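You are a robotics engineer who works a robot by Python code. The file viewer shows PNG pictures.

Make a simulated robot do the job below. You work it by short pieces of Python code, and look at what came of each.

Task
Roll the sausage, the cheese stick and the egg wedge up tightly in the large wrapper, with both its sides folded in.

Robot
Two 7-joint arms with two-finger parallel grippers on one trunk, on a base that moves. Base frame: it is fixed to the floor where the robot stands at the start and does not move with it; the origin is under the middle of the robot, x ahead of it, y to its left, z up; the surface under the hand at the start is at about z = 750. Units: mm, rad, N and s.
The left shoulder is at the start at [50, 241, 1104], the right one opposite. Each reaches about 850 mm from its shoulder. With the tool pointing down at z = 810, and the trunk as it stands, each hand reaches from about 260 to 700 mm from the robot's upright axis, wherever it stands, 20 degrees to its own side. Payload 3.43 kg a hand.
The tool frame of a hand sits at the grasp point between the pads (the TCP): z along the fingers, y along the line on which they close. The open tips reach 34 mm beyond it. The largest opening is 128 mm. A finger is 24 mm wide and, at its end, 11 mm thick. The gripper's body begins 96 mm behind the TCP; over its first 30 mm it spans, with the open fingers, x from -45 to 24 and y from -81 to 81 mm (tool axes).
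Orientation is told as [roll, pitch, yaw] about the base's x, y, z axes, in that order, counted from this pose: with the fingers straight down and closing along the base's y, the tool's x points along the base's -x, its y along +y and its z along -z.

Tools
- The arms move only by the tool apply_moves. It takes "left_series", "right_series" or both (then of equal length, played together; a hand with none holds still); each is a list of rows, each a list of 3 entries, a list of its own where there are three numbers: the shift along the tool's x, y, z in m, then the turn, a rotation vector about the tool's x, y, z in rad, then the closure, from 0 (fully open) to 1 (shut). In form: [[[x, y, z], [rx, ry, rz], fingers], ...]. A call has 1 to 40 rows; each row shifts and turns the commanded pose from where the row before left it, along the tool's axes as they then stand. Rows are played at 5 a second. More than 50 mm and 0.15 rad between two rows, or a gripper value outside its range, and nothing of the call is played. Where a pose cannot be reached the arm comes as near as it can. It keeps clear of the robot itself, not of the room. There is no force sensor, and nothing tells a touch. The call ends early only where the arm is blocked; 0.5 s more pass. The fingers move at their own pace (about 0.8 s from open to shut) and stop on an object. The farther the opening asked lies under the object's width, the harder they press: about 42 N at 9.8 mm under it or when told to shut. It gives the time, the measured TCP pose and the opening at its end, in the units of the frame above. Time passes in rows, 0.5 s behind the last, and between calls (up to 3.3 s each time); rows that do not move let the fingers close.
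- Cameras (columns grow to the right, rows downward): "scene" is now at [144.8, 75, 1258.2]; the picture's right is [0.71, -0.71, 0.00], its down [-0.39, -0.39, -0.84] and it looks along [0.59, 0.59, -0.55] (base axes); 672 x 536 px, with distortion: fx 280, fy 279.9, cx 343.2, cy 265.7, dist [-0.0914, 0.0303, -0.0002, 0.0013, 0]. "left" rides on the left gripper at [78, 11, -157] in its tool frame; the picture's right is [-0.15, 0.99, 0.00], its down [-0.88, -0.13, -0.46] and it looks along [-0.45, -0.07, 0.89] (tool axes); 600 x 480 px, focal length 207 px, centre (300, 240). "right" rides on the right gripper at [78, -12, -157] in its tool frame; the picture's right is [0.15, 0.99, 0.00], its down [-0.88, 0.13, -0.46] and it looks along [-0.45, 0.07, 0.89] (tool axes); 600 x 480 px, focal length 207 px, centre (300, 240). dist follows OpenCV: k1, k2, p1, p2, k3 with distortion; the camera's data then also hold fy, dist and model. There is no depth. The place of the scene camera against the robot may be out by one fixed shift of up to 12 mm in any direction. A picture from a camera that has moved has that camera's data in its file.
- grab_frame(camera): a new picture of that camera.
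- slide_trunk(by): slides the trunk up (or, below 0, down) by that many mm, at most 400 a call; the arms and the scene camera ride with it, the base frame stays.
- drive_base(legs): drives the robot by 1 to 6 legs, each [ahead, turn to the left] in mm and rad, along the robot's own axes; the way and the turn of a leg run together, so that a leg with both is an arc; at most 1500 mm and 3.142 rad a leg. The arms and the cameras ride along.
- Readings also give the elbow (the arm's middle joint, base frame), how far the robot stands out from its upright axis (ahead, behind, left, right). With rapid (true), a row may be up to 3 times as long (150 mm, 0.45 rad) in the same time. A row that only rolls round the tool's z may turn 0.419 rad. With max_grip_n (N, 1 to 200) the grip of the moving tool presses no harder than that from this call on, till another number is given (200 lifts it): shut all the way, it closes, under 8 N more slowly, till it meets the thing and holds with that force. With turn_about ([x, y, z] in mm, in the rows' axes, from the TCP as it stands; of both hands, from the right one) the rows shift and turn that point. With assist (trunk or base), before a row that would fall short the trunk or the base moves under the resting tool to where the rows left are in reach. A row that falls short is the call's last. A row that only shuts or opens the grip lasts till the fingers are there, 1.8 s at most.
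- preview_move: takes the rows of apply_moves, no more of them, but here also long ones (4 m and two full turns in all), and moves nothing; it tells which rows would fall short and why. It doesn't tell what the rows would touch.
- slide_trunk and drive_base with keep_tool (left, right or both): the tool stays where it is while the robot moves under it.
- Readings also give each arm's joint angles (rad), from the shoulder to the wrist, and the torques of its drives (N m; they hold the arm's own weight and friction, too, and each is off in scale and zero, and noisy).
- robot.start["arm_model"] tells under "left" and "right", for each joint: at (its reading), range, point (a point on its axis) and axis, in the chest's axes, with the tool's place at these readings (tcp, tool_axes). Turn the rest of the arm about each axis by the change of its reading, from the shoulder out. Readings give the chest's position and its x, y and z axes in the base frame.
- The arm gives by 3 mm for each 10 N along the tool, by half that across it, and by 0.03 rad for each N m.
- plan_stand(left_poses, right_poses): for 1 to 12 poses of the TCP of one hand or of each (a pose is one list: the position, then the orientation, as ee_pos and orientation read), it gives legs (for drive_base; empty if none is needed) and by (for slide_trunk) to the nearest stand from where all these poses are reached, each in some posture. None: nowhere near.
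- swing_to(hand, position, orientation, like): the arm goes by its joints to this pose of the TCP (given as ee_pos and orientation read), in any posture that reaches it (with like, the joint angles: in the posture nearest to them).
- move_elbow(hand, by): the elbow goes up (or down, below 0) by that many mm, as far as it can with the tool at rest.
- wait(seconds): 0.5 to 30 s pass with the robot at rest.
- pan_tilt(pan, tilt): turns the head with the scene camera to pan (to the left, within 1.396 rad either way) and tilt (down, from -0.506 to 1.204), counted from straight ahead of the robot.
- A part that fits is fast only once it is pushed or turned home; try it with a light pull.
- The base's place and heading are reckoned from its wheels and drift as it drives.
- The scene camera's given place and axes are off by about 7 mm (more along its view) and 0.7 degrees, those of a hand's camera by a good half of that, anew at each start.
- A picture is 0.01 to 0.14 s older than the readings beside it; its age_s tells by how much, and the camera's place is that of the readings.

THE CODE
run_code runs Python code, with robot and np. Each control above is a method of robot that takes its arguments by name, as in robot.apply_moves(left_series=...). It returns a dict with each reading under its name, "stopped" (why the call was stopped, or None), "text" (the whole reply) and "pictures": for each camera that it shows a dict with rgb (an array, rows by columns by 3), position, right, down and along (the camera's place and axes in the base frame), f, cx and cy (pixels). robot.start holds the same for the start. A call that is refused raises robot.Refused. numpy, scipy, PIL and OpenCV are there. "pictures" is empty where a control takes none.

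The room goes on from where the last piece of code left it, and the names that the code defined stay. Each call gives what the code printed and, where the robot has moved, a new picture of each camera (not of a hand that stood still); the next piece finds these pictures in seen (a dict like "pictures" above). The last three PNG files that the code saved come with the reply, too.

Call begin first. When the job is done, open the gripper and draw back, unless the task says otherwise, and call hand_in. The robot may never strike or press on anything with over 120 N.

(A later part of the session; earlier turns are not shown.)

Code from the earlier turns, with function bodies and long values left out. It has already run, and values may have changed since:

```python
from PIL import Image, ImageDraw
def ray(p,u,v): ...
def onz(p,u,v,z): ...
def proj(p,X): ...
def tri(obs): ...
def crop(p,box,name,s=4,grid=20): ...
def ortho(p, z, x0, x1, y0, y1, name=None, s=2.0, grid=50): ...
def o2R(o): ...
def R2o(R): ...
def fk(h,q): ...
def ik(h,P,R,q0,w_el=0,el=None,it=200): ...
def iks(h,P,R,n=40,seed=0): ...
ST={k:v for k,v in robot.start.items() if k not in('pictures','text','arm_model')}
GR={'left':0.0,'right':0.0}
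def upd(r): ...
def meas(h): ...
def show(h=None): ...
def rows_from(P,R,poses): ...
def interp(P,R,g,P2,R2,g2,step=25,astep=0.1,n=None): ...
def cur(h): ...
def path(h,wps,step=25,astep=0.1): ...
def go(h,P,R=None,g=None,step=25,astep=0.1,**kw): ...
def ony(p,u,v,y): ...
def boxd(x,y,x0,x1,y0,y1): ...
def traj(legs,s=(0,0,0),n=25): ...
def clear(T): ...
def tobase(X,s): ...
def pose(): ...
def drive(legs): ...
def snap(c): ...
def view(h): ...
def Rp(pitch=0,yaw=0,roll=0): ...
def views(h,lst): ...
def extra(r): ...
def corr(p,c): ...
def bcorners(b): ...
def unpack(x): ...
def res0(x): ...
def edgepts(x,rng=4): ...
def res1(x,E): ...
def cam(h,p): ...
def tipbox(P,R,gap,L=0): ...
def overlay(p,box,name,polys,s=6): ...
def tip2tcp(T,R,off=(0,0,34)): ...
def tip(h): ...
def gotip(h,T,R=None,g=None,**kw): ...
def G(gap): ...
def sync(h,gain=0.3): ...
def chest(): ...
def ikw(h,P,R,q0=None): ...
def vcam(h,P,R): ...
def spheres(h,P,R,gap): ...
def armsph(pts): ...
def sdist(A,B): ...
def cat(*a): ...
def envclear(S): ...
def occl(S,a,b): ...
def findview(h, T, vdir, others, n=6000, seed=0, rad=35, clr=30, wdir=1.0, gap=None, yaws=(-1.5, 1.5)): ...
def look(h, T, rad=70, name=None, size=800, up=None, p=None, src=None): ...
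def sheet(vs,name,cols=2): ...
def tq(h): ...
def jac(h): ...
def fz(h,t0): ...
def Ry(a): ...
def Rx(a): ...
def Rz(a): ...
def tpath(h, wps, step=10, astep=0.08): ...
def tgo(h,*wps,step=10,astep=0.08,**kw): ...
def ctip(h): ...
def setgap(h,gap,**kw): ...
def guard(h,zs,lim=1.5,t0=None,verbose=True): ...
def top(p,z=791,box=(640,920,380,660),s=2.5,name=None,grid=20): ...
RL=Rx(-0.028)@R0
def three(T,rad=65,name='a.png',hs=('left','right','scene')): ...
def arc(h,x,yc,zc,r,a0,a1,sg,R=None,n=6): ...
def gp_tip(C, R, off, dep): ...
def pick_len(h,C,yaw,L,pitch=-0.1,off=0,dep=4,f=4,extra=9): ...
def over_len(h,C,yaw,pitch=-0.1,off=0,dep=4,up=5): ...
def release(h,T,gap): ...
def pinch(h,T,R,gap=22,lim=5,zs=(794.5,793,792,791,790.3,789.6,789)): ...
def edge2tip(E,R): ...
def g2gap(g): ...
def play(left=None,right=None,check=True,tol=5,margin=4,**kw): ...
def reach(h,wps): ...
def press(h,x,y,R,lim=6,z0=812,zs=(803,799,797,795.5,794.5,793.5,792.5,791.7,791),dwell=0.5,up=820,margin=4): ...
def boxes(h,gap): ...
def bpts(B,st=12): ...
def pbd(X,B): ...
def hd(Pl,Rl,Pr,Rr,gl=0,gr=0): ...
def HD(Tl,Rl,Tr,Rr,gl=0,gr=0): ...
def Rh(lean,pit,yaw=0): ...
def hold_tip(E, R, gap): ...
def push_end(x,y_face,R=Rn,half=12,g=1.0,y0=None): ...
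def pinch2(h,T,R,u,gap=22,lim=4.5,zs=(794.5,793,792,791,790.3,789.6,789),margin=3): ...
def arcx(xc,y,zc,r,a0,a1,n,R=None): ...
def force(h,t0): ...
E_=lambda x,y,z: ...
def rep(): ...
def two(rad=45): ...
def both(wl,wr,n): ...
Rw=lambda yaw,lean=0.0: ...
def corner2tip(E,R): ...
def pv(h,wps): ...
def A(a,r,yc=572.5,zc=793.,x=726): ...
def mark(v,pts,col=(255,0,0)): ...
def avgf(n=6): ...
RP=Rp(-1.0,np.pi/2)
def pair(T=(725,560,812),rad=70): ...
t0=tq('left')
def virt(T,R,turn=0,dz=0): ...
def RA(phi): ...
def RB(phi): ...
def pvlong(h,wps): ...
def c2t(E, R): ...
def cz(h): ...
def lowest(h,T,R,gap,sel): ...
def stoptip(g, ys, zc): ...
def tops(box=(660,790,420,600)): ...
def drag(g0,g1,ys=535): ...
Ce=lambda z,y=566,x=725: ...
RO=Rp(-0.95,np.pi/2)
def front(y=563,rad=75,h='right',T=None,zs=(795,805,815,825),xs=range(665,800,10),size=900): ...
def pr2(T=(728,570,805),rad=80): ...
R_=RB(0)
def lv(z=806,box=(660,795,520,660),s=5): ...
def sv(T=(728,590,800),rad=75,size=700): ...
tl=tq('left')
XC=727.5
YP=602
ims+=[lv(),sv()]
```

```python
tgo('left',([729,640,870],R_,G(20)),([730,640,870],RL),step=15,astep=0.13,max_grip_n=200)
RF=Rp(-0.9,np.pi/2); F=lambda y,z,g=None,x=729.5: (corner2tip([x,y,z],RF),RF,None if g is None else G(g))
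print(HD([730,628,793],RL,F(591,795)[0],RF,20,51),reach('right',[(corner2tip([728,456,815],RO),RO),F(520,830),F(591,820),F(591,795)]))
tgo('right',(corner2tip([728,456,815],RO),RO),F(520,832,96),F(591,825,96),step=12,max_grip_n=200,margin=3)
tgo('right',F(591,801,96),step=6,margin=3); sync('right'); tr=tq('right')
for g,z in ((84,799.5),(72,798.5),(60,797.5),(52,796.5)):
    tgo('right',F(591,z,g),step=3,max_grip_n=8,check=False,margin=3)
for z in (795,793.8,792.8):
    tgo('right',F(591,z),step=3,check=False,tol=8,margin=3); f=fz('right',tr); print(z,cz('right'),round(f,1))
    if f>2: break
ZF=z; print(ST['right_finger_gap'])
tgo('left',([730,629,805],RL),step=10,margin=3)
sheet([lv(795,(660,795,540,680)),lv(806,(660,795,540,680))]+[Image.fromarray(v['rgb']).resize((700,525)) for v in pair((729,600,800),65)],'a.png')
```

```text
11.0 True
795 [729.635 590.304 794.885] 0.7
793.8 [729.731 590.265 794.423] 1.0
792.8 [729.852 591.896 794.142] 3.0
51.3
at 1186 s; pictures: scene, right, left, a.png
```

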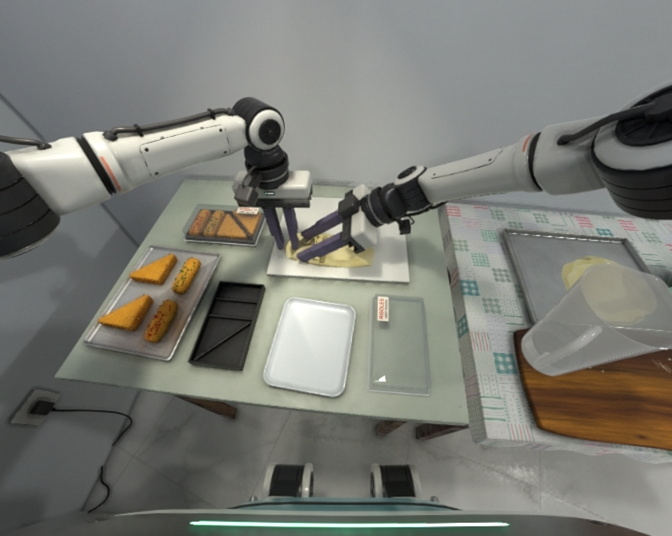

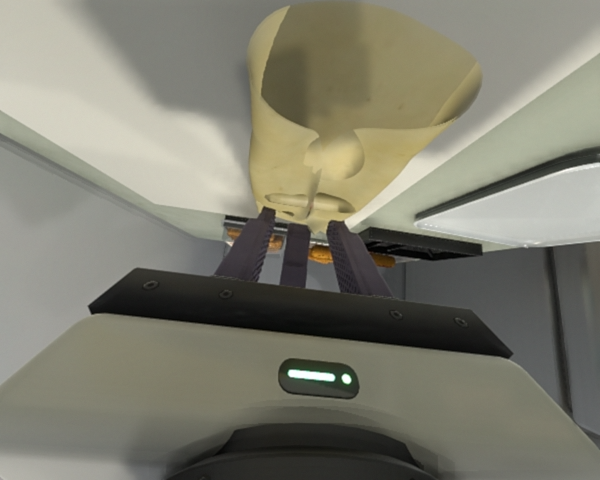

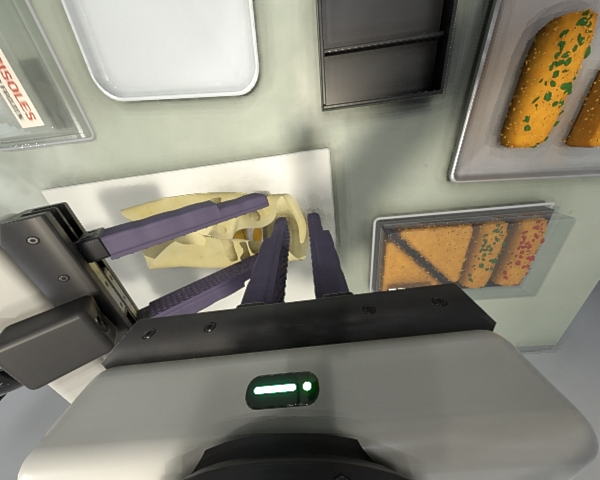

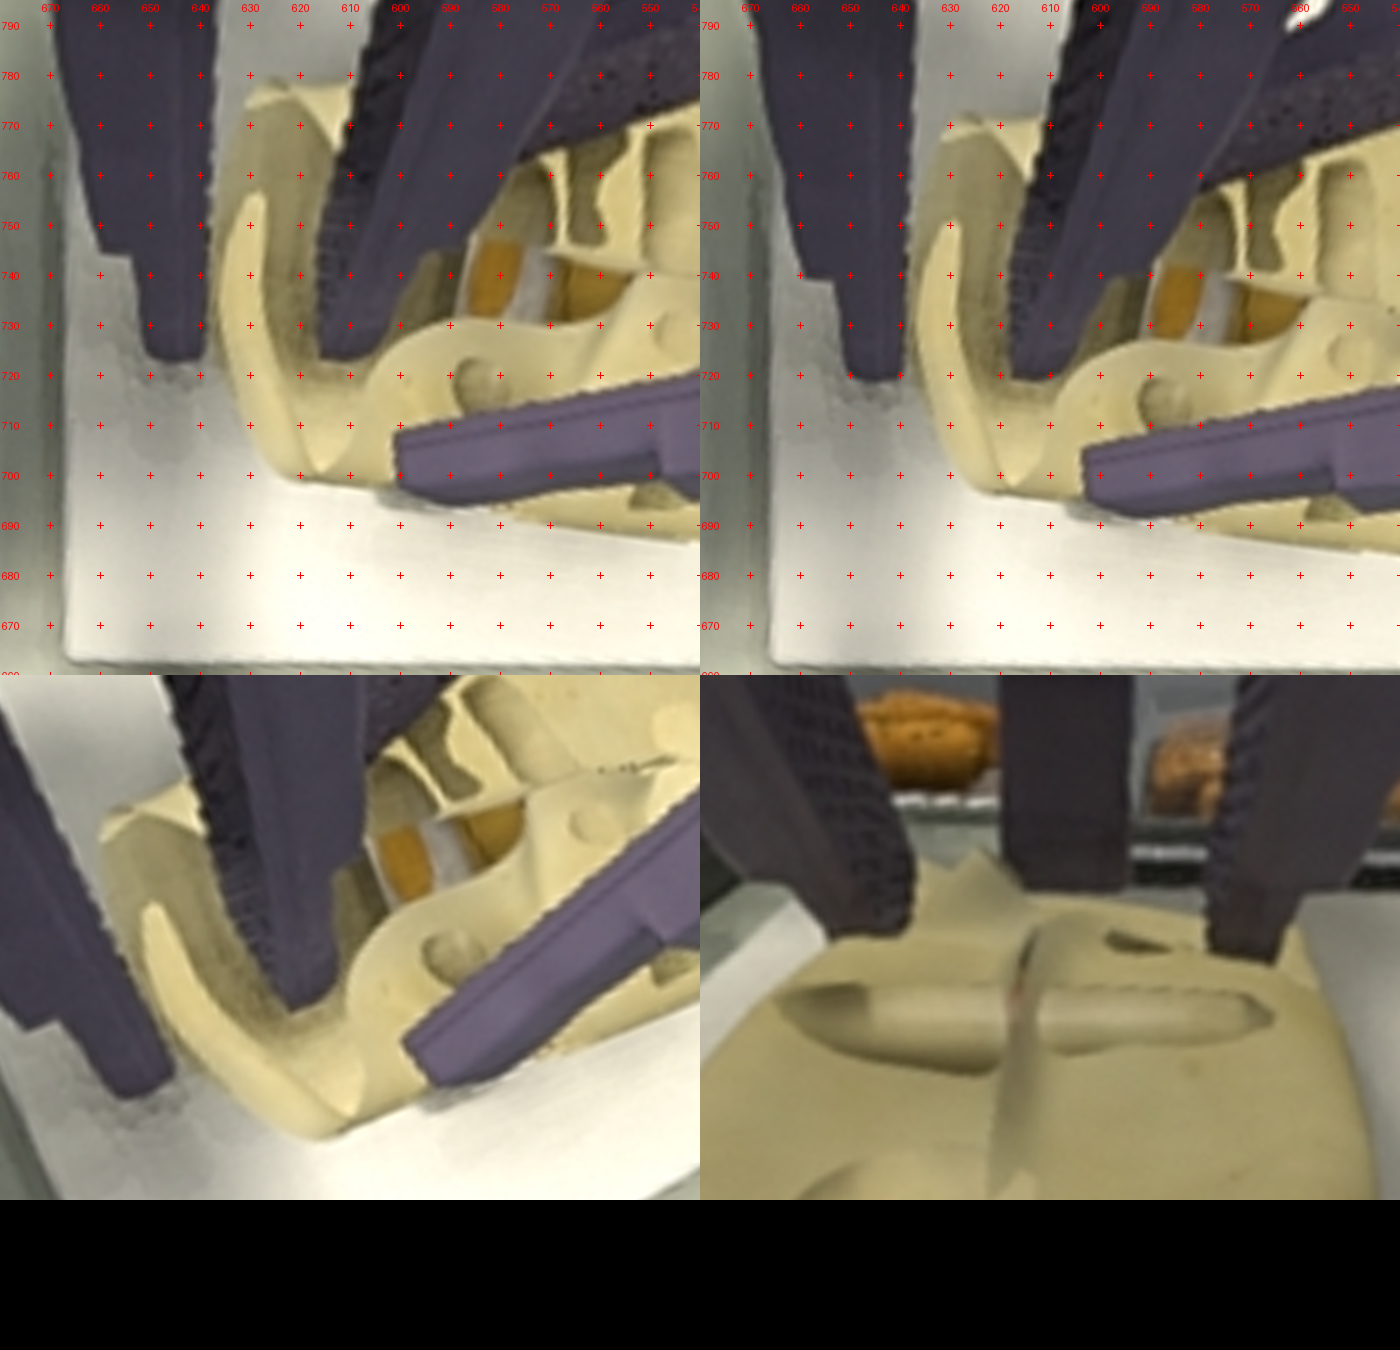

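```python
tgo('left',([732,631,805],RL),step=5,margin=3,max_grip_n=200)
ok=pinch2('left',[732,631],RL,[0,-1,0],gap=20); print(ok)
if ok:
    yb=tip('left')[1]; r=yb-591-1; print('base',yb,r)
    tL0=tq('left')
    tgo('left',([732,yb-0.5,797],RL),*[A(a,r,591,794.5,732) for a in (18,32,45)],step=4,check=False,margin=3)
    print(tip('left'),ST['left_finger_gap'])
sheet([lv(806,(660,795,540,680)),sv()]+[Image.fromarray(v['rgb']).resize((700,525)) for v in pair((729,595,805),65)],'a.png')
```

```text
z 789 [732.101 631.582 793.313] f 5.2
pinch gap 2.7 [731.507 622.347 793.216] [-0.031, -0.003, 0.005]
True
base 622.3466917324937 30.346691732493696
[731.404 612.18  816.415] 2.7
at 1198 s; pictures: scene, left, a.png
```

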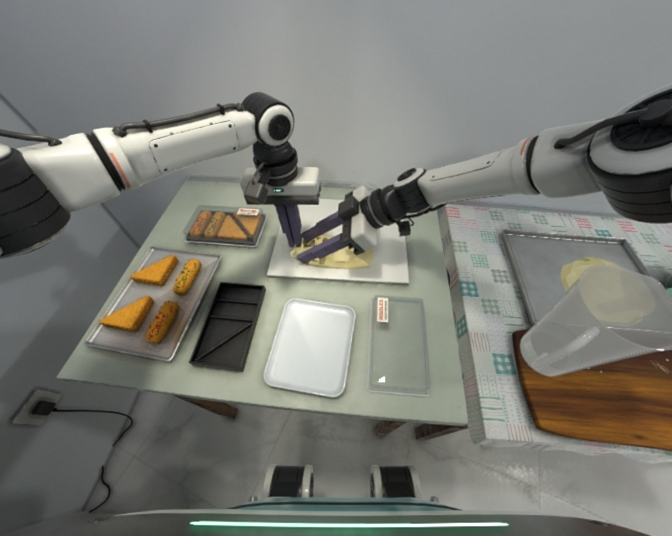

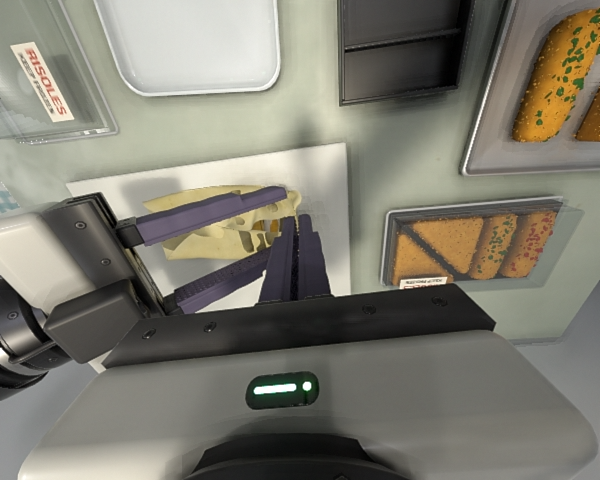

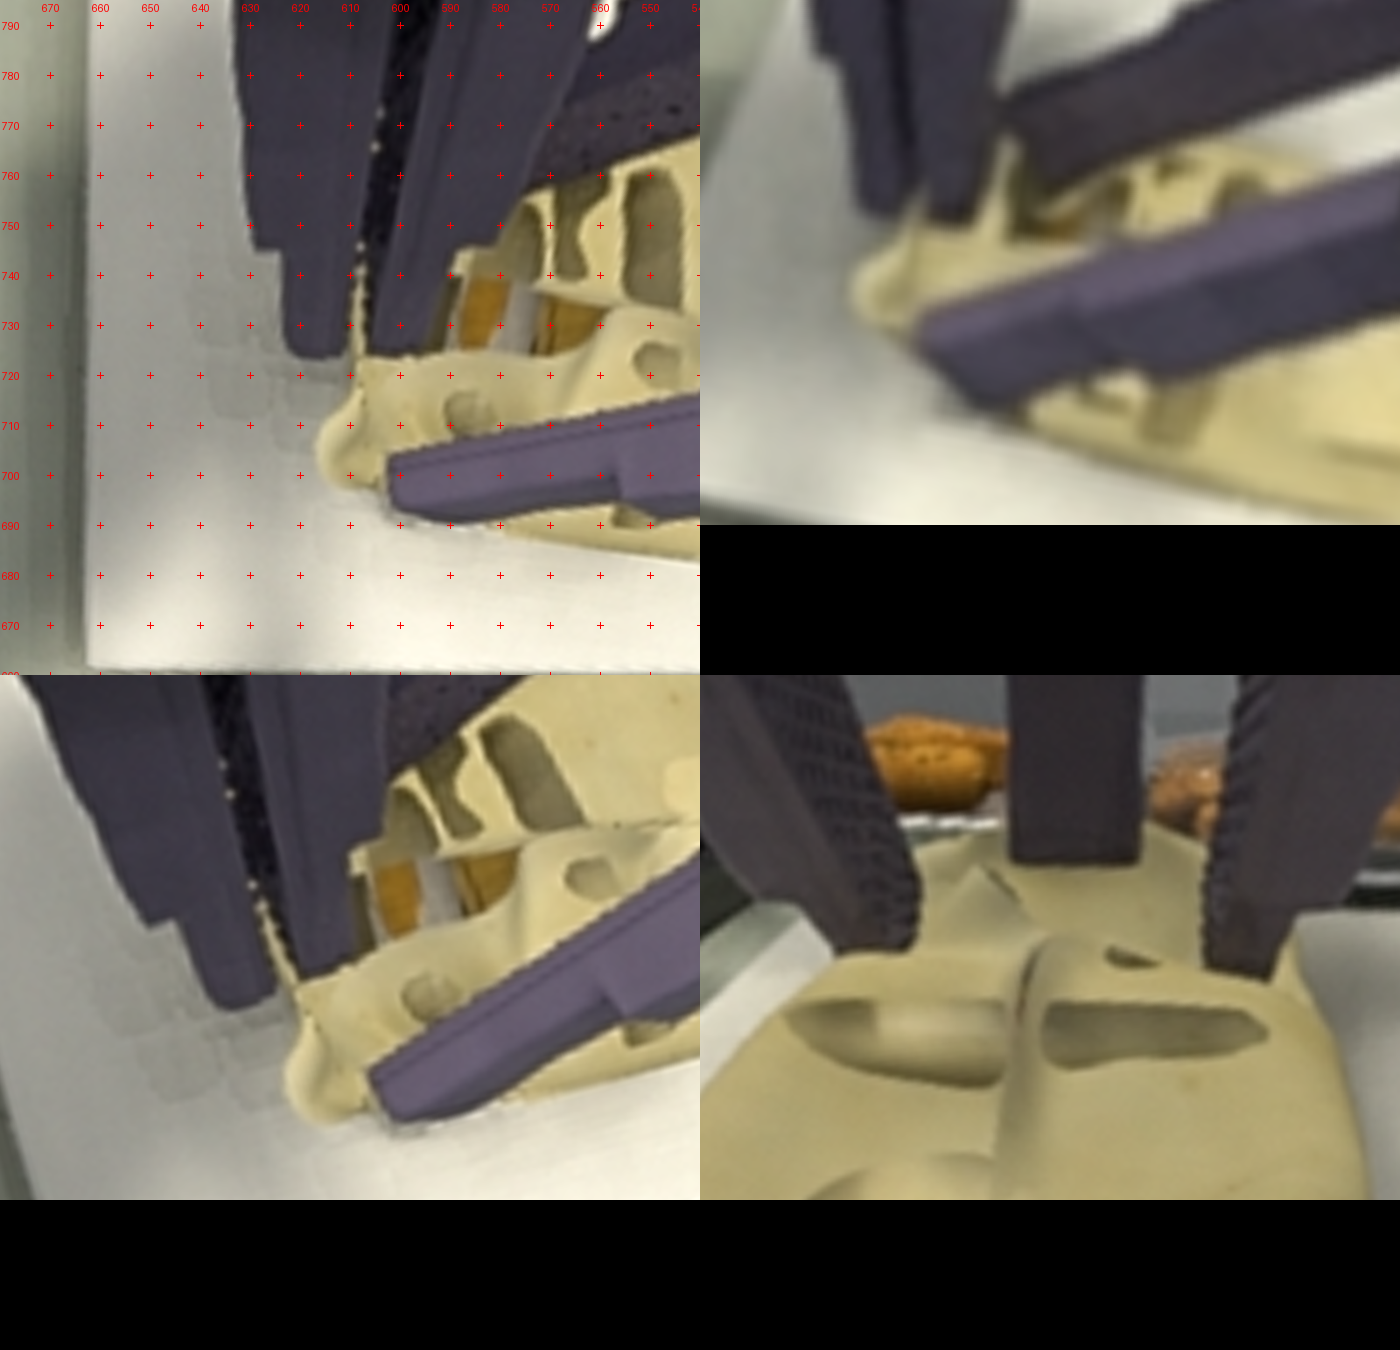

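```python
ax=RF[:,2]; Cf=corner2tip([729.5,591,794.5],RF)
def Fb(d,up=0): return [(Cf-ax*d+np.array([0,0,up]),RF,GR['right'])]
def Lp(y,z): return [([731,y,z],RL,1.0)]
def view4(T=(729,580,808)): return [lv(808,(660,795,520,660))]+[Image.fromarray(look('right',T,65)['rgb']).resize((700,525))]
both(Lp(604,823),Fb(1,1),3)
both(Lp(594,829),Fb(8,2),3); ims=view4()
both(Lp(583,831),Fb(20,3),4)
both(Lp(573,828),Fb(34,4),4); ims+=view4()
sheet(ims,'a.png'); print(tip('left'),force('left',tL0),ST['left_finger_gap'])
```

```text
[731.542 572.647 827.217] [-0.1  0.2  5.9] 2.7
at 1202 s; pictures: scene, right, left, a.png
```

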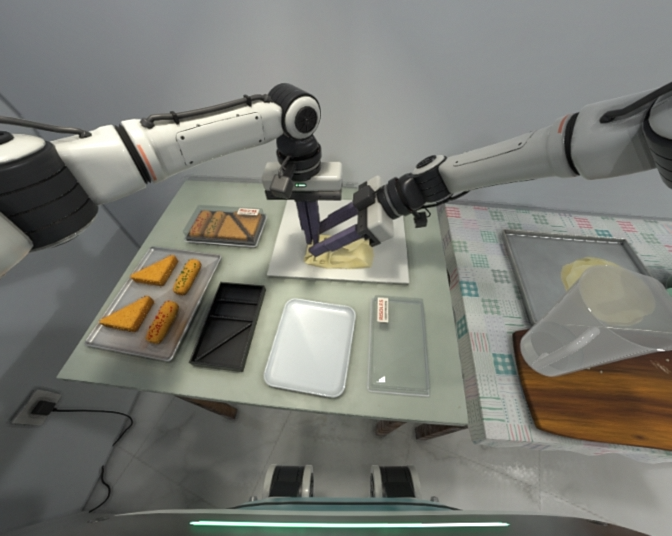

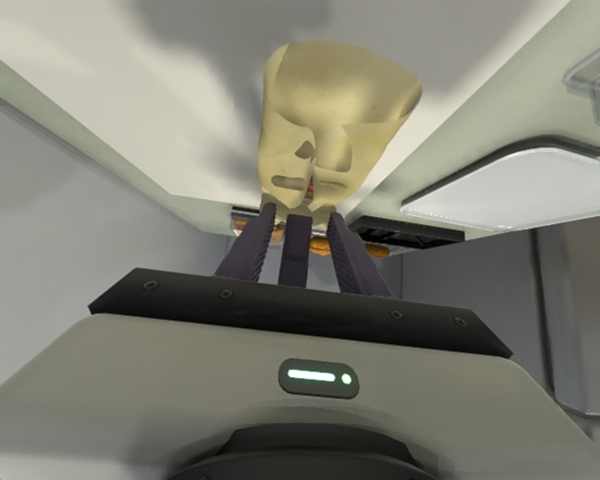

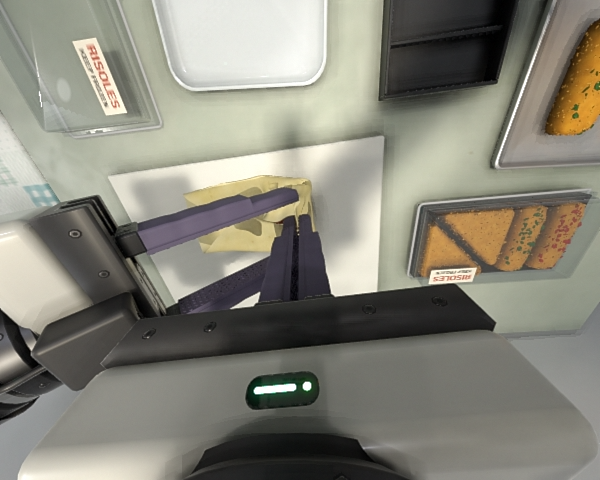

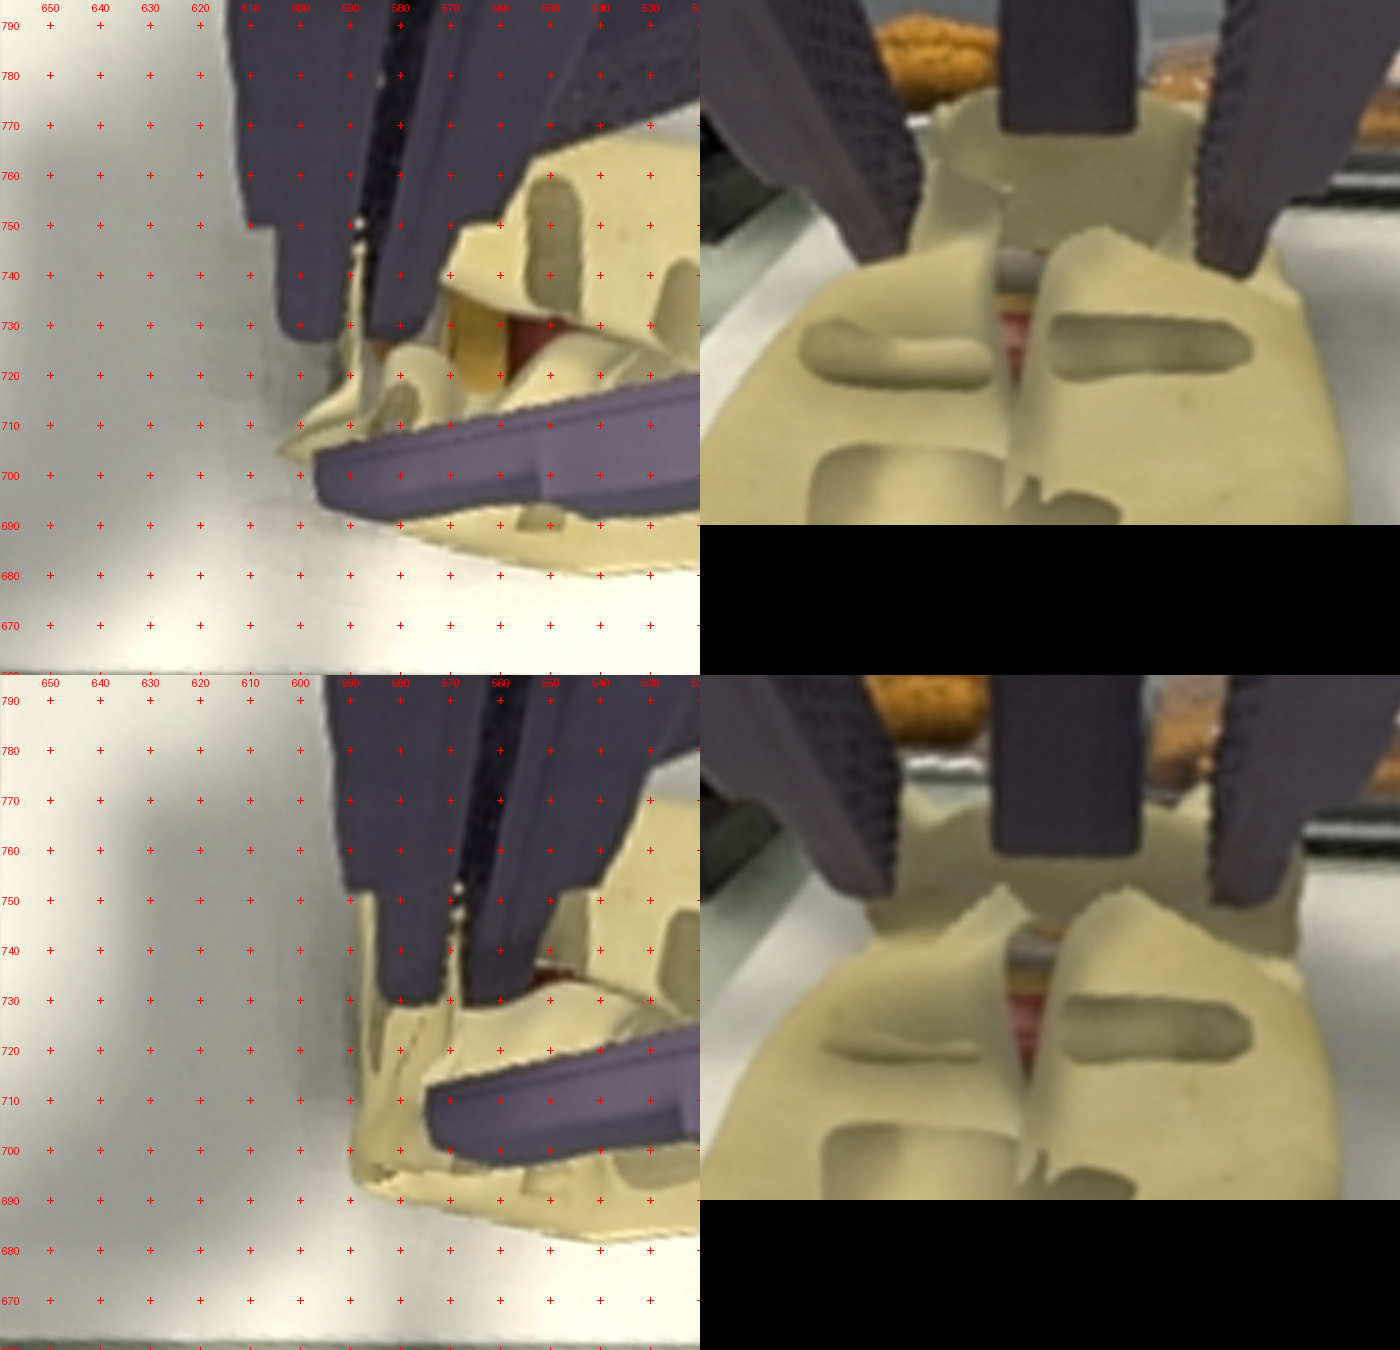

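```python
both(Lp(566,823),Fb(48,4),3)
both(Lp(561,817),Fb(62,2),3); ims=view4()
sync('left'); t0=tq('left')
guard('left',(815,813.5,812,810.5,809.3,808.3),lim=1.8,t0=t0)
ims+=view4(); sheet(ims,'a.png'); print(tip('left'),ST['left_finger_gap'])
```

```text
Traceback (most recent call last):
  File "code205", line 1, in <module>
    both(Lp(566,823),Fb(48,4),3)
    ~~~~^^^^^^^^^^^^^^^^^^^^^^^^
  File "code146", line 5, in both
    return play(left=sub('left',a[-1]),right=sub('right',b[-1]),margin=3)
  File "code108", line 14, in play
    if d<margin and d<d0-0.5: raise RuntimeError('hands too near: %.1f at row %d'%(d,i))
                              ^^^^^^^^^^^^^^^^^^^^^^^^^^^^^^^^^^^^^^^^^^^^^^^^^^^^^^^^^^
RuntimeError: hands too near: 2.2 at row 2
at 1202 s; pictures: none, as the robot has not moved
```

```python
print(cz('right'),hd(*cur('left'),*cur('right'),2,52))
tgo('right',(corner2tip([729.5,545,822],RP),RP),(corner2tip([729.5,515,826],RP),RP),step=8,astep=0.05,margin=3)
tgo('left',([731,566,823],RL),([731,561,817],RL),step=3,check=False,margin=3); ims=view4()
sync('left'); t0=tq('left')
guard('left',(815,813.5,812,810.5,809.3,808.3),lim=1.8,t0=t0)
ims+=view4(); sheet(ims,'a.png'); print(tip('left'),ST['left_finger_gap'])
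```

```text
[729.584 563.465 819.323] 10.419793507097886
guard [(815.0, 815.2, 0.2), (813.5, 813.5, -0.0), (812.0, 813.4, 0.3), (810.5, 810.7, 0.6), (809.3, 810.5, 1.1), (808.3, 808.3, 1.3)]
[731.642 560.147 808.317] 2.7
at 1209 s; pictures: scene, right, left, a.png
```

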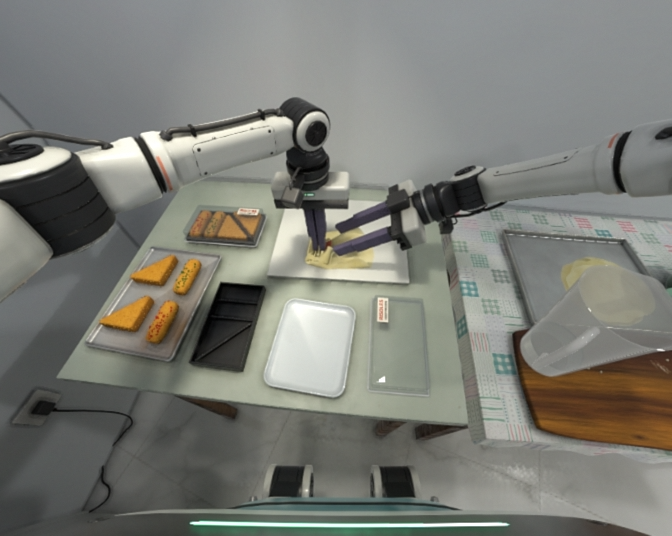

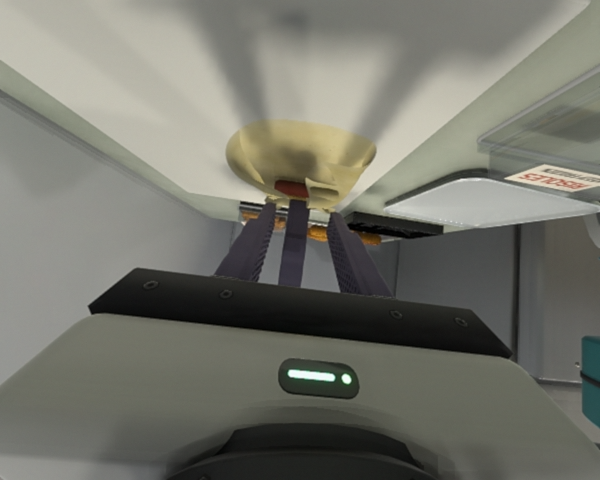

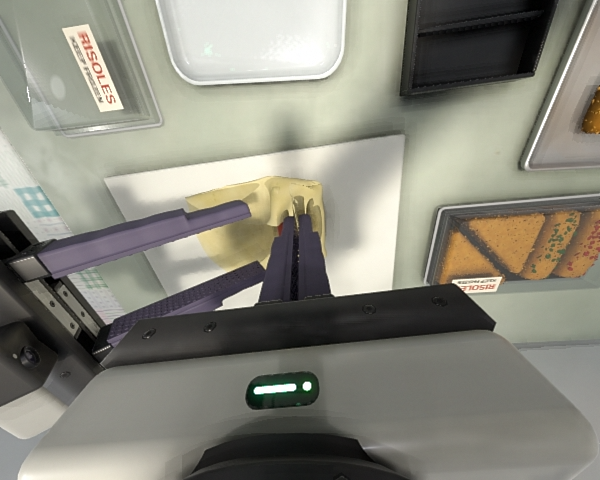

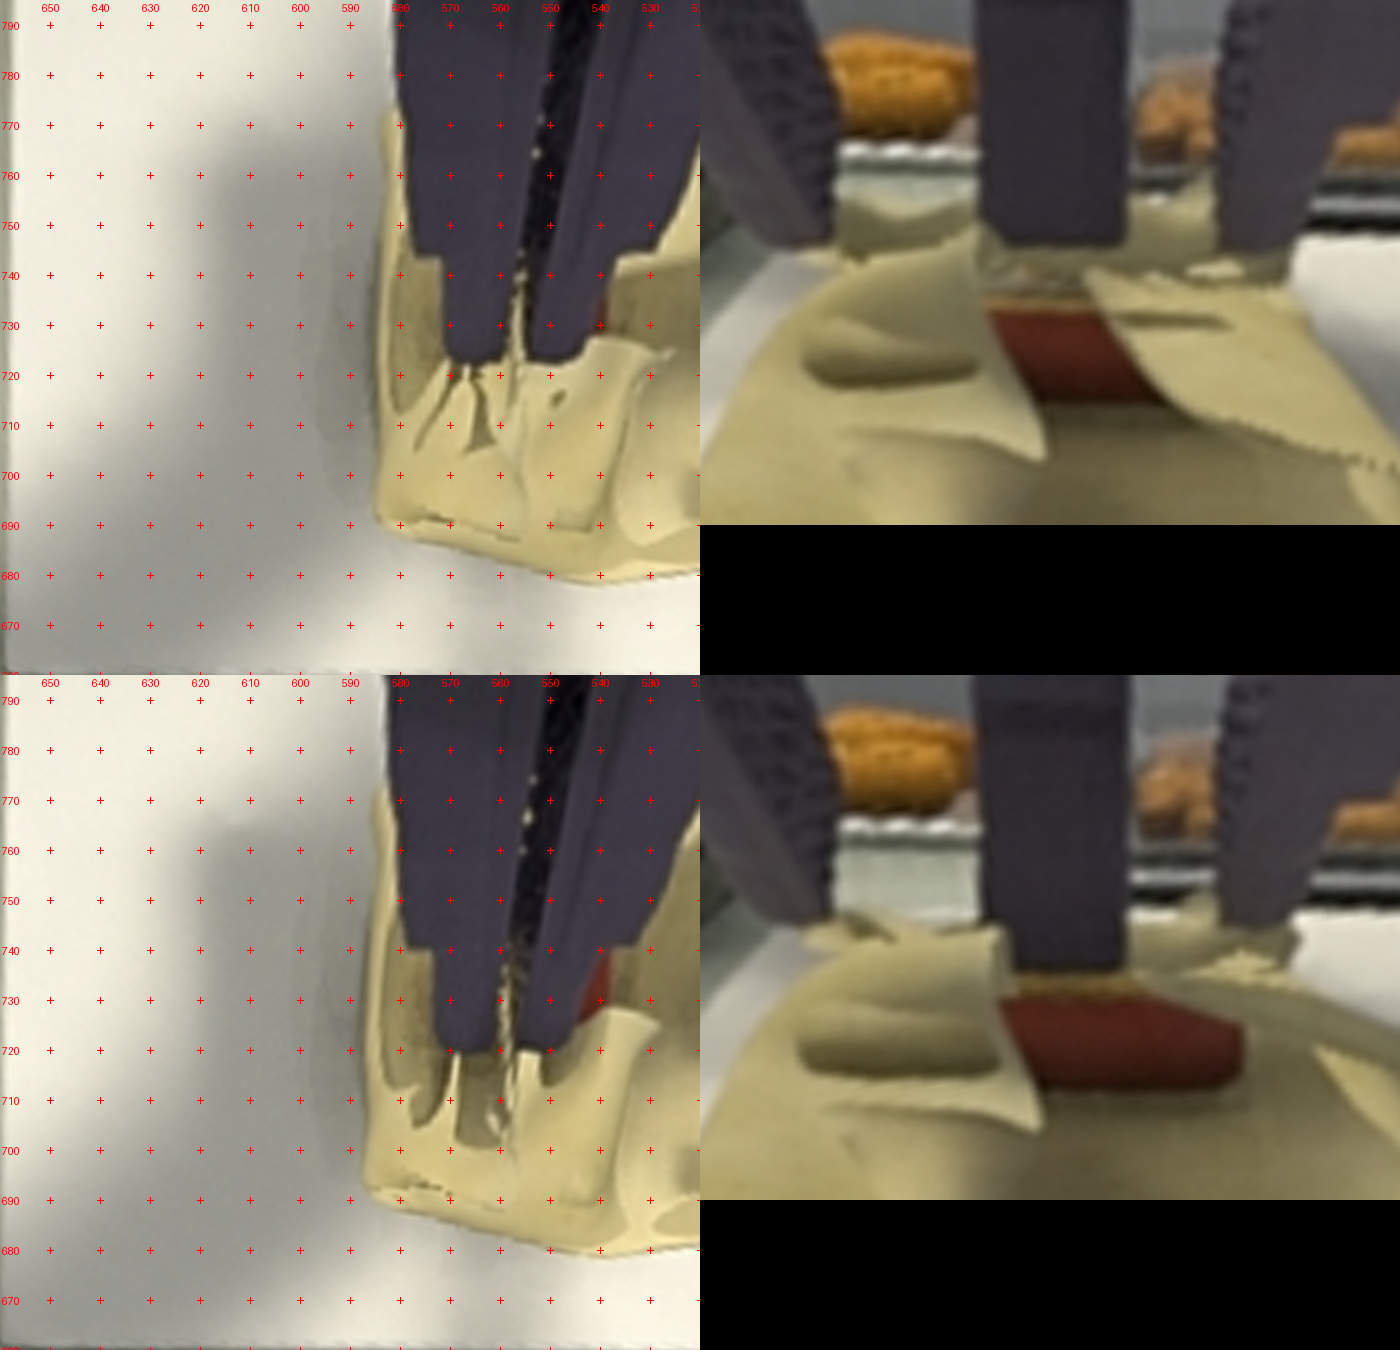

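```python
pl=cam('left',snap('left'))
sheet([top(pl,800,(660,820,420,600),5,None,10),Image.fromarray(look('right',[735,510,803],85,size=900)['rgb']),Image.fromarray(look('scene',[735,510,800],100,size=900)['rgb'])],'a.png')
```

```text
at 1209 s; pictures: a.png
```

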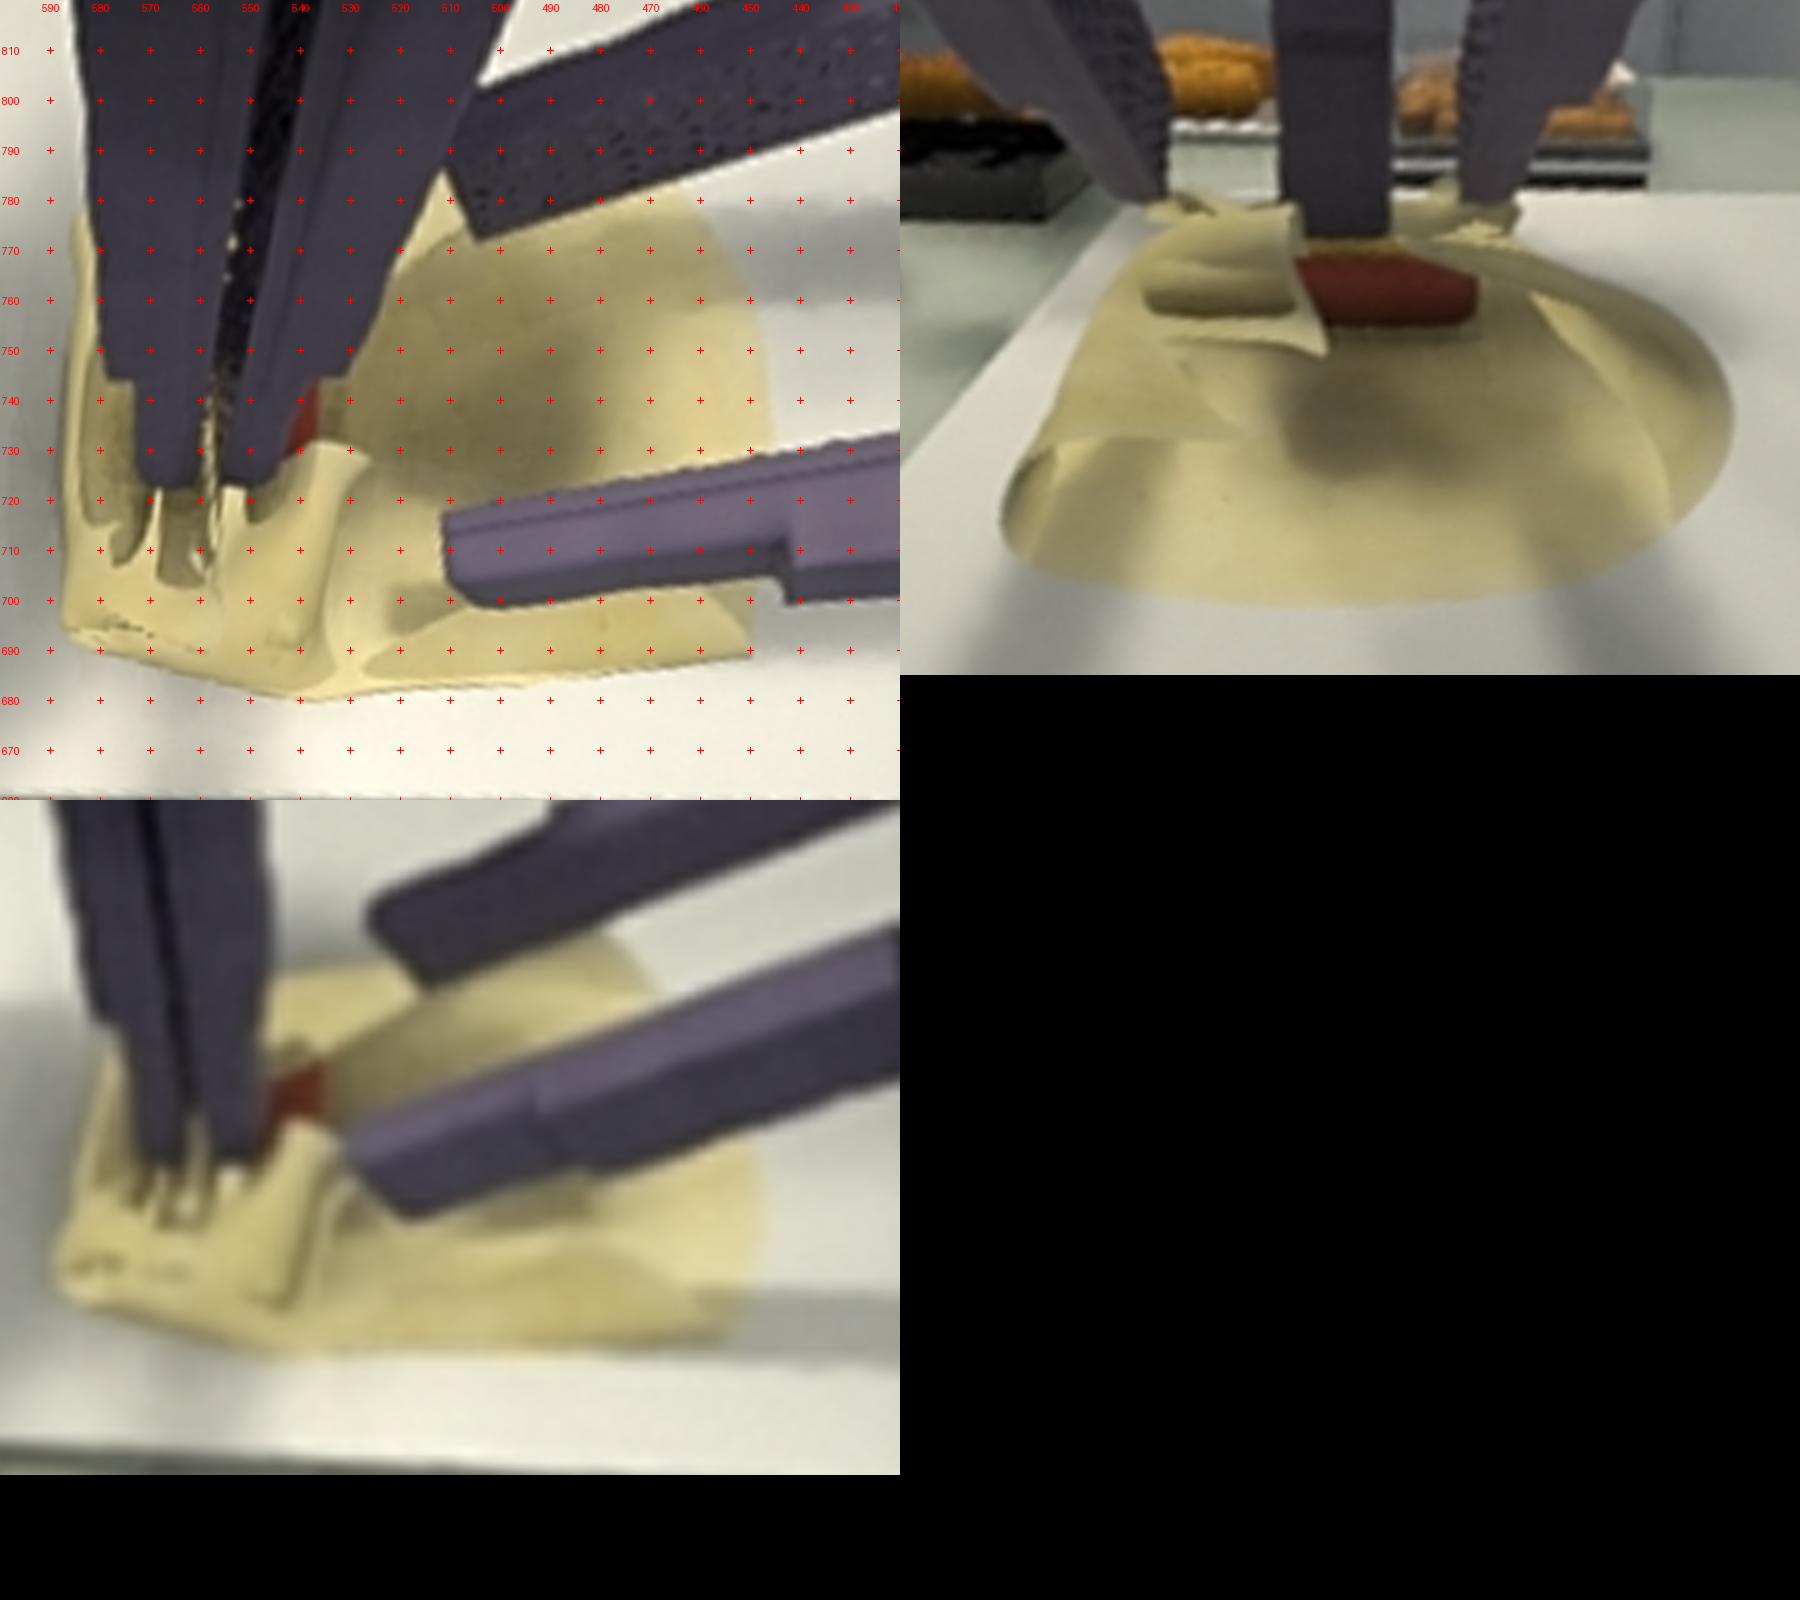

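```python
tgo('right',(corner2tip([745,455,850],RP),RP,G(60)),step=12,max_grip_n=200); upd(robot.wait(seconds=0.5))
pl=cam('left',snap('left')); pr=cam('right',snap('right'))
def gridv(v,pts):
    im=Image.fromarray(v['rgb']); d=ImageDraw.Draw(im)
    for P,lab in pts:
        u=proj(v,P)[0]; d.ellipse([u[0]-1.5,u[1]-1.5,u[0]+1.5,u[1]+1.5],fill=(255,0,0))
        if lab: d.text((u[0]+3,u[1]+2),lab,fill=(255,0,0))
    return im
VRr=look('right',[750,505,803],75,size=900); VLl=look('left',[750,505,803],75,size=900,up=[1,0,0])
sheet([top(pl,805,(660,820,420,600),5,None,10),top(pr,805,(660,820,420,600),5,None,10),Image.fromarray(VRr['rgb']),Image.fromarray(look('scene',[745,510,800],90,size=900)['rgb'])],'a.png')
print(pl['position'],pr['position'])
```

```text
[ 648.707  577.846 1003.582] [756.058 256.659 903.811]
at 1211 s; pictures: scene, right, a.png
```

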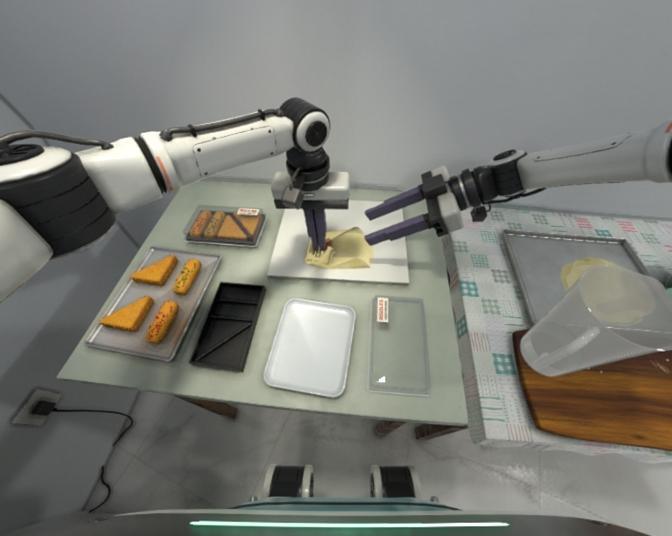

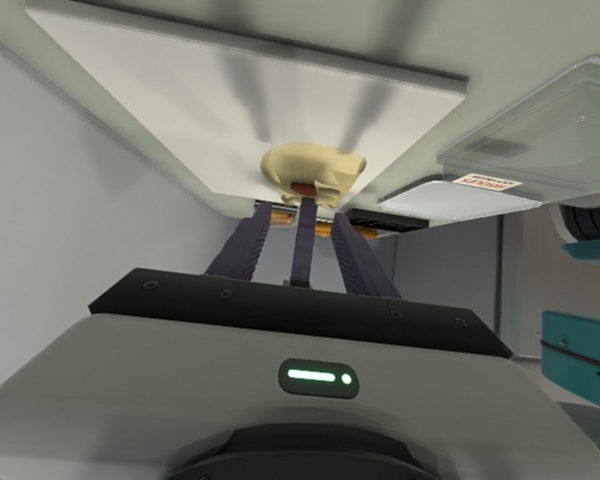

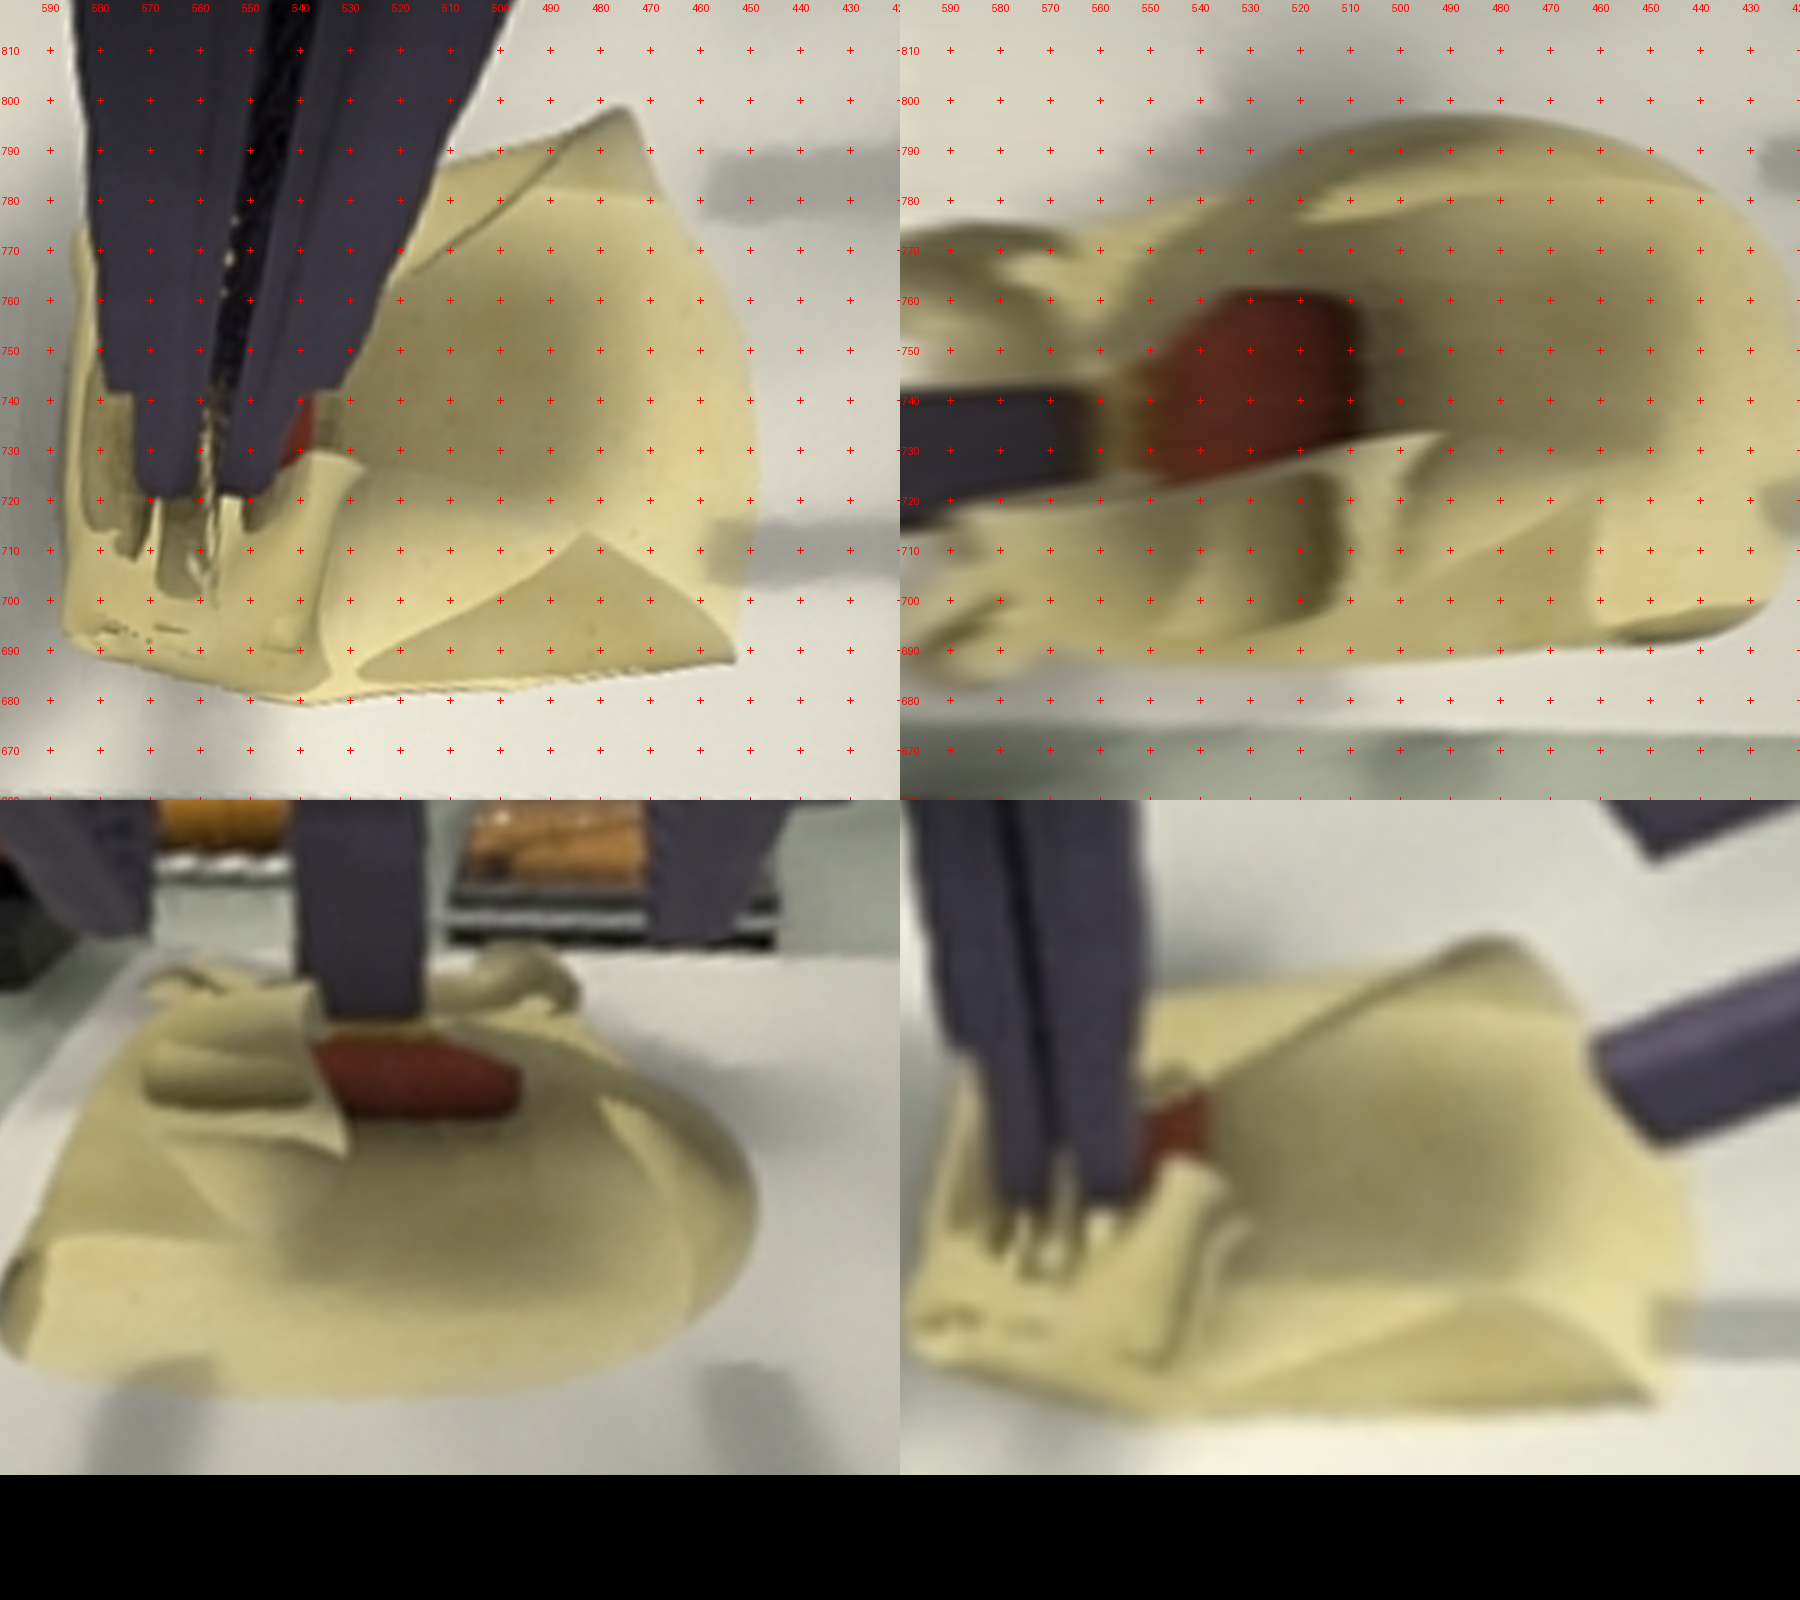

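```python
P_=lambda x,y,z:(corner2tip([x,y,z],RP),RP)
tgo('right',(corner2tip([778,505,835],RP),RP,1.0),step=12,max_grip_n=200); upd(robot.wait(seconds=0.5))
tgo('right',P_(780,513,816),step=6,margin=3); sync('right'); tr=tq('right')
def v2(): return [top(cam('left',snap('left')),800,(660,810,420,600),4.4,None,10),Image.fromarray(look('right',[745,515,803],75)['rgb'])]
tgo('right',P_(775,513,806),P_(768,513,798),step=3,check=False,margin=3); ims=v2()
for z in (795.5,794.3,793.5,792.8):
    tgo('right',P_(766,513,z),step=3,check=False,tol=8,margin=3); f=fz('right',tr); print(z,cz('right'),round(f,1))
    if f>1.0: break
tgo('right',P_(752,513,z),step=3,check=False,tol=8,margin=3); ims+=v2(); print(force('right',tr))
tgo('right',P_(740,513,z),step=3,check=False,tol=8,margin=3); ims+=v2(); print(force('right',tr))
sheet(ims,'a.png')
```

```text
795.5 [766.39  512.784 794.577] 0.0
794.3 [767.024 512.784 793.777] 1.1
[-0.7 -0.6  0.5]
[-0.2  0.5 -0.2]
at 1221 s; pictures: scene, right, a.png
```

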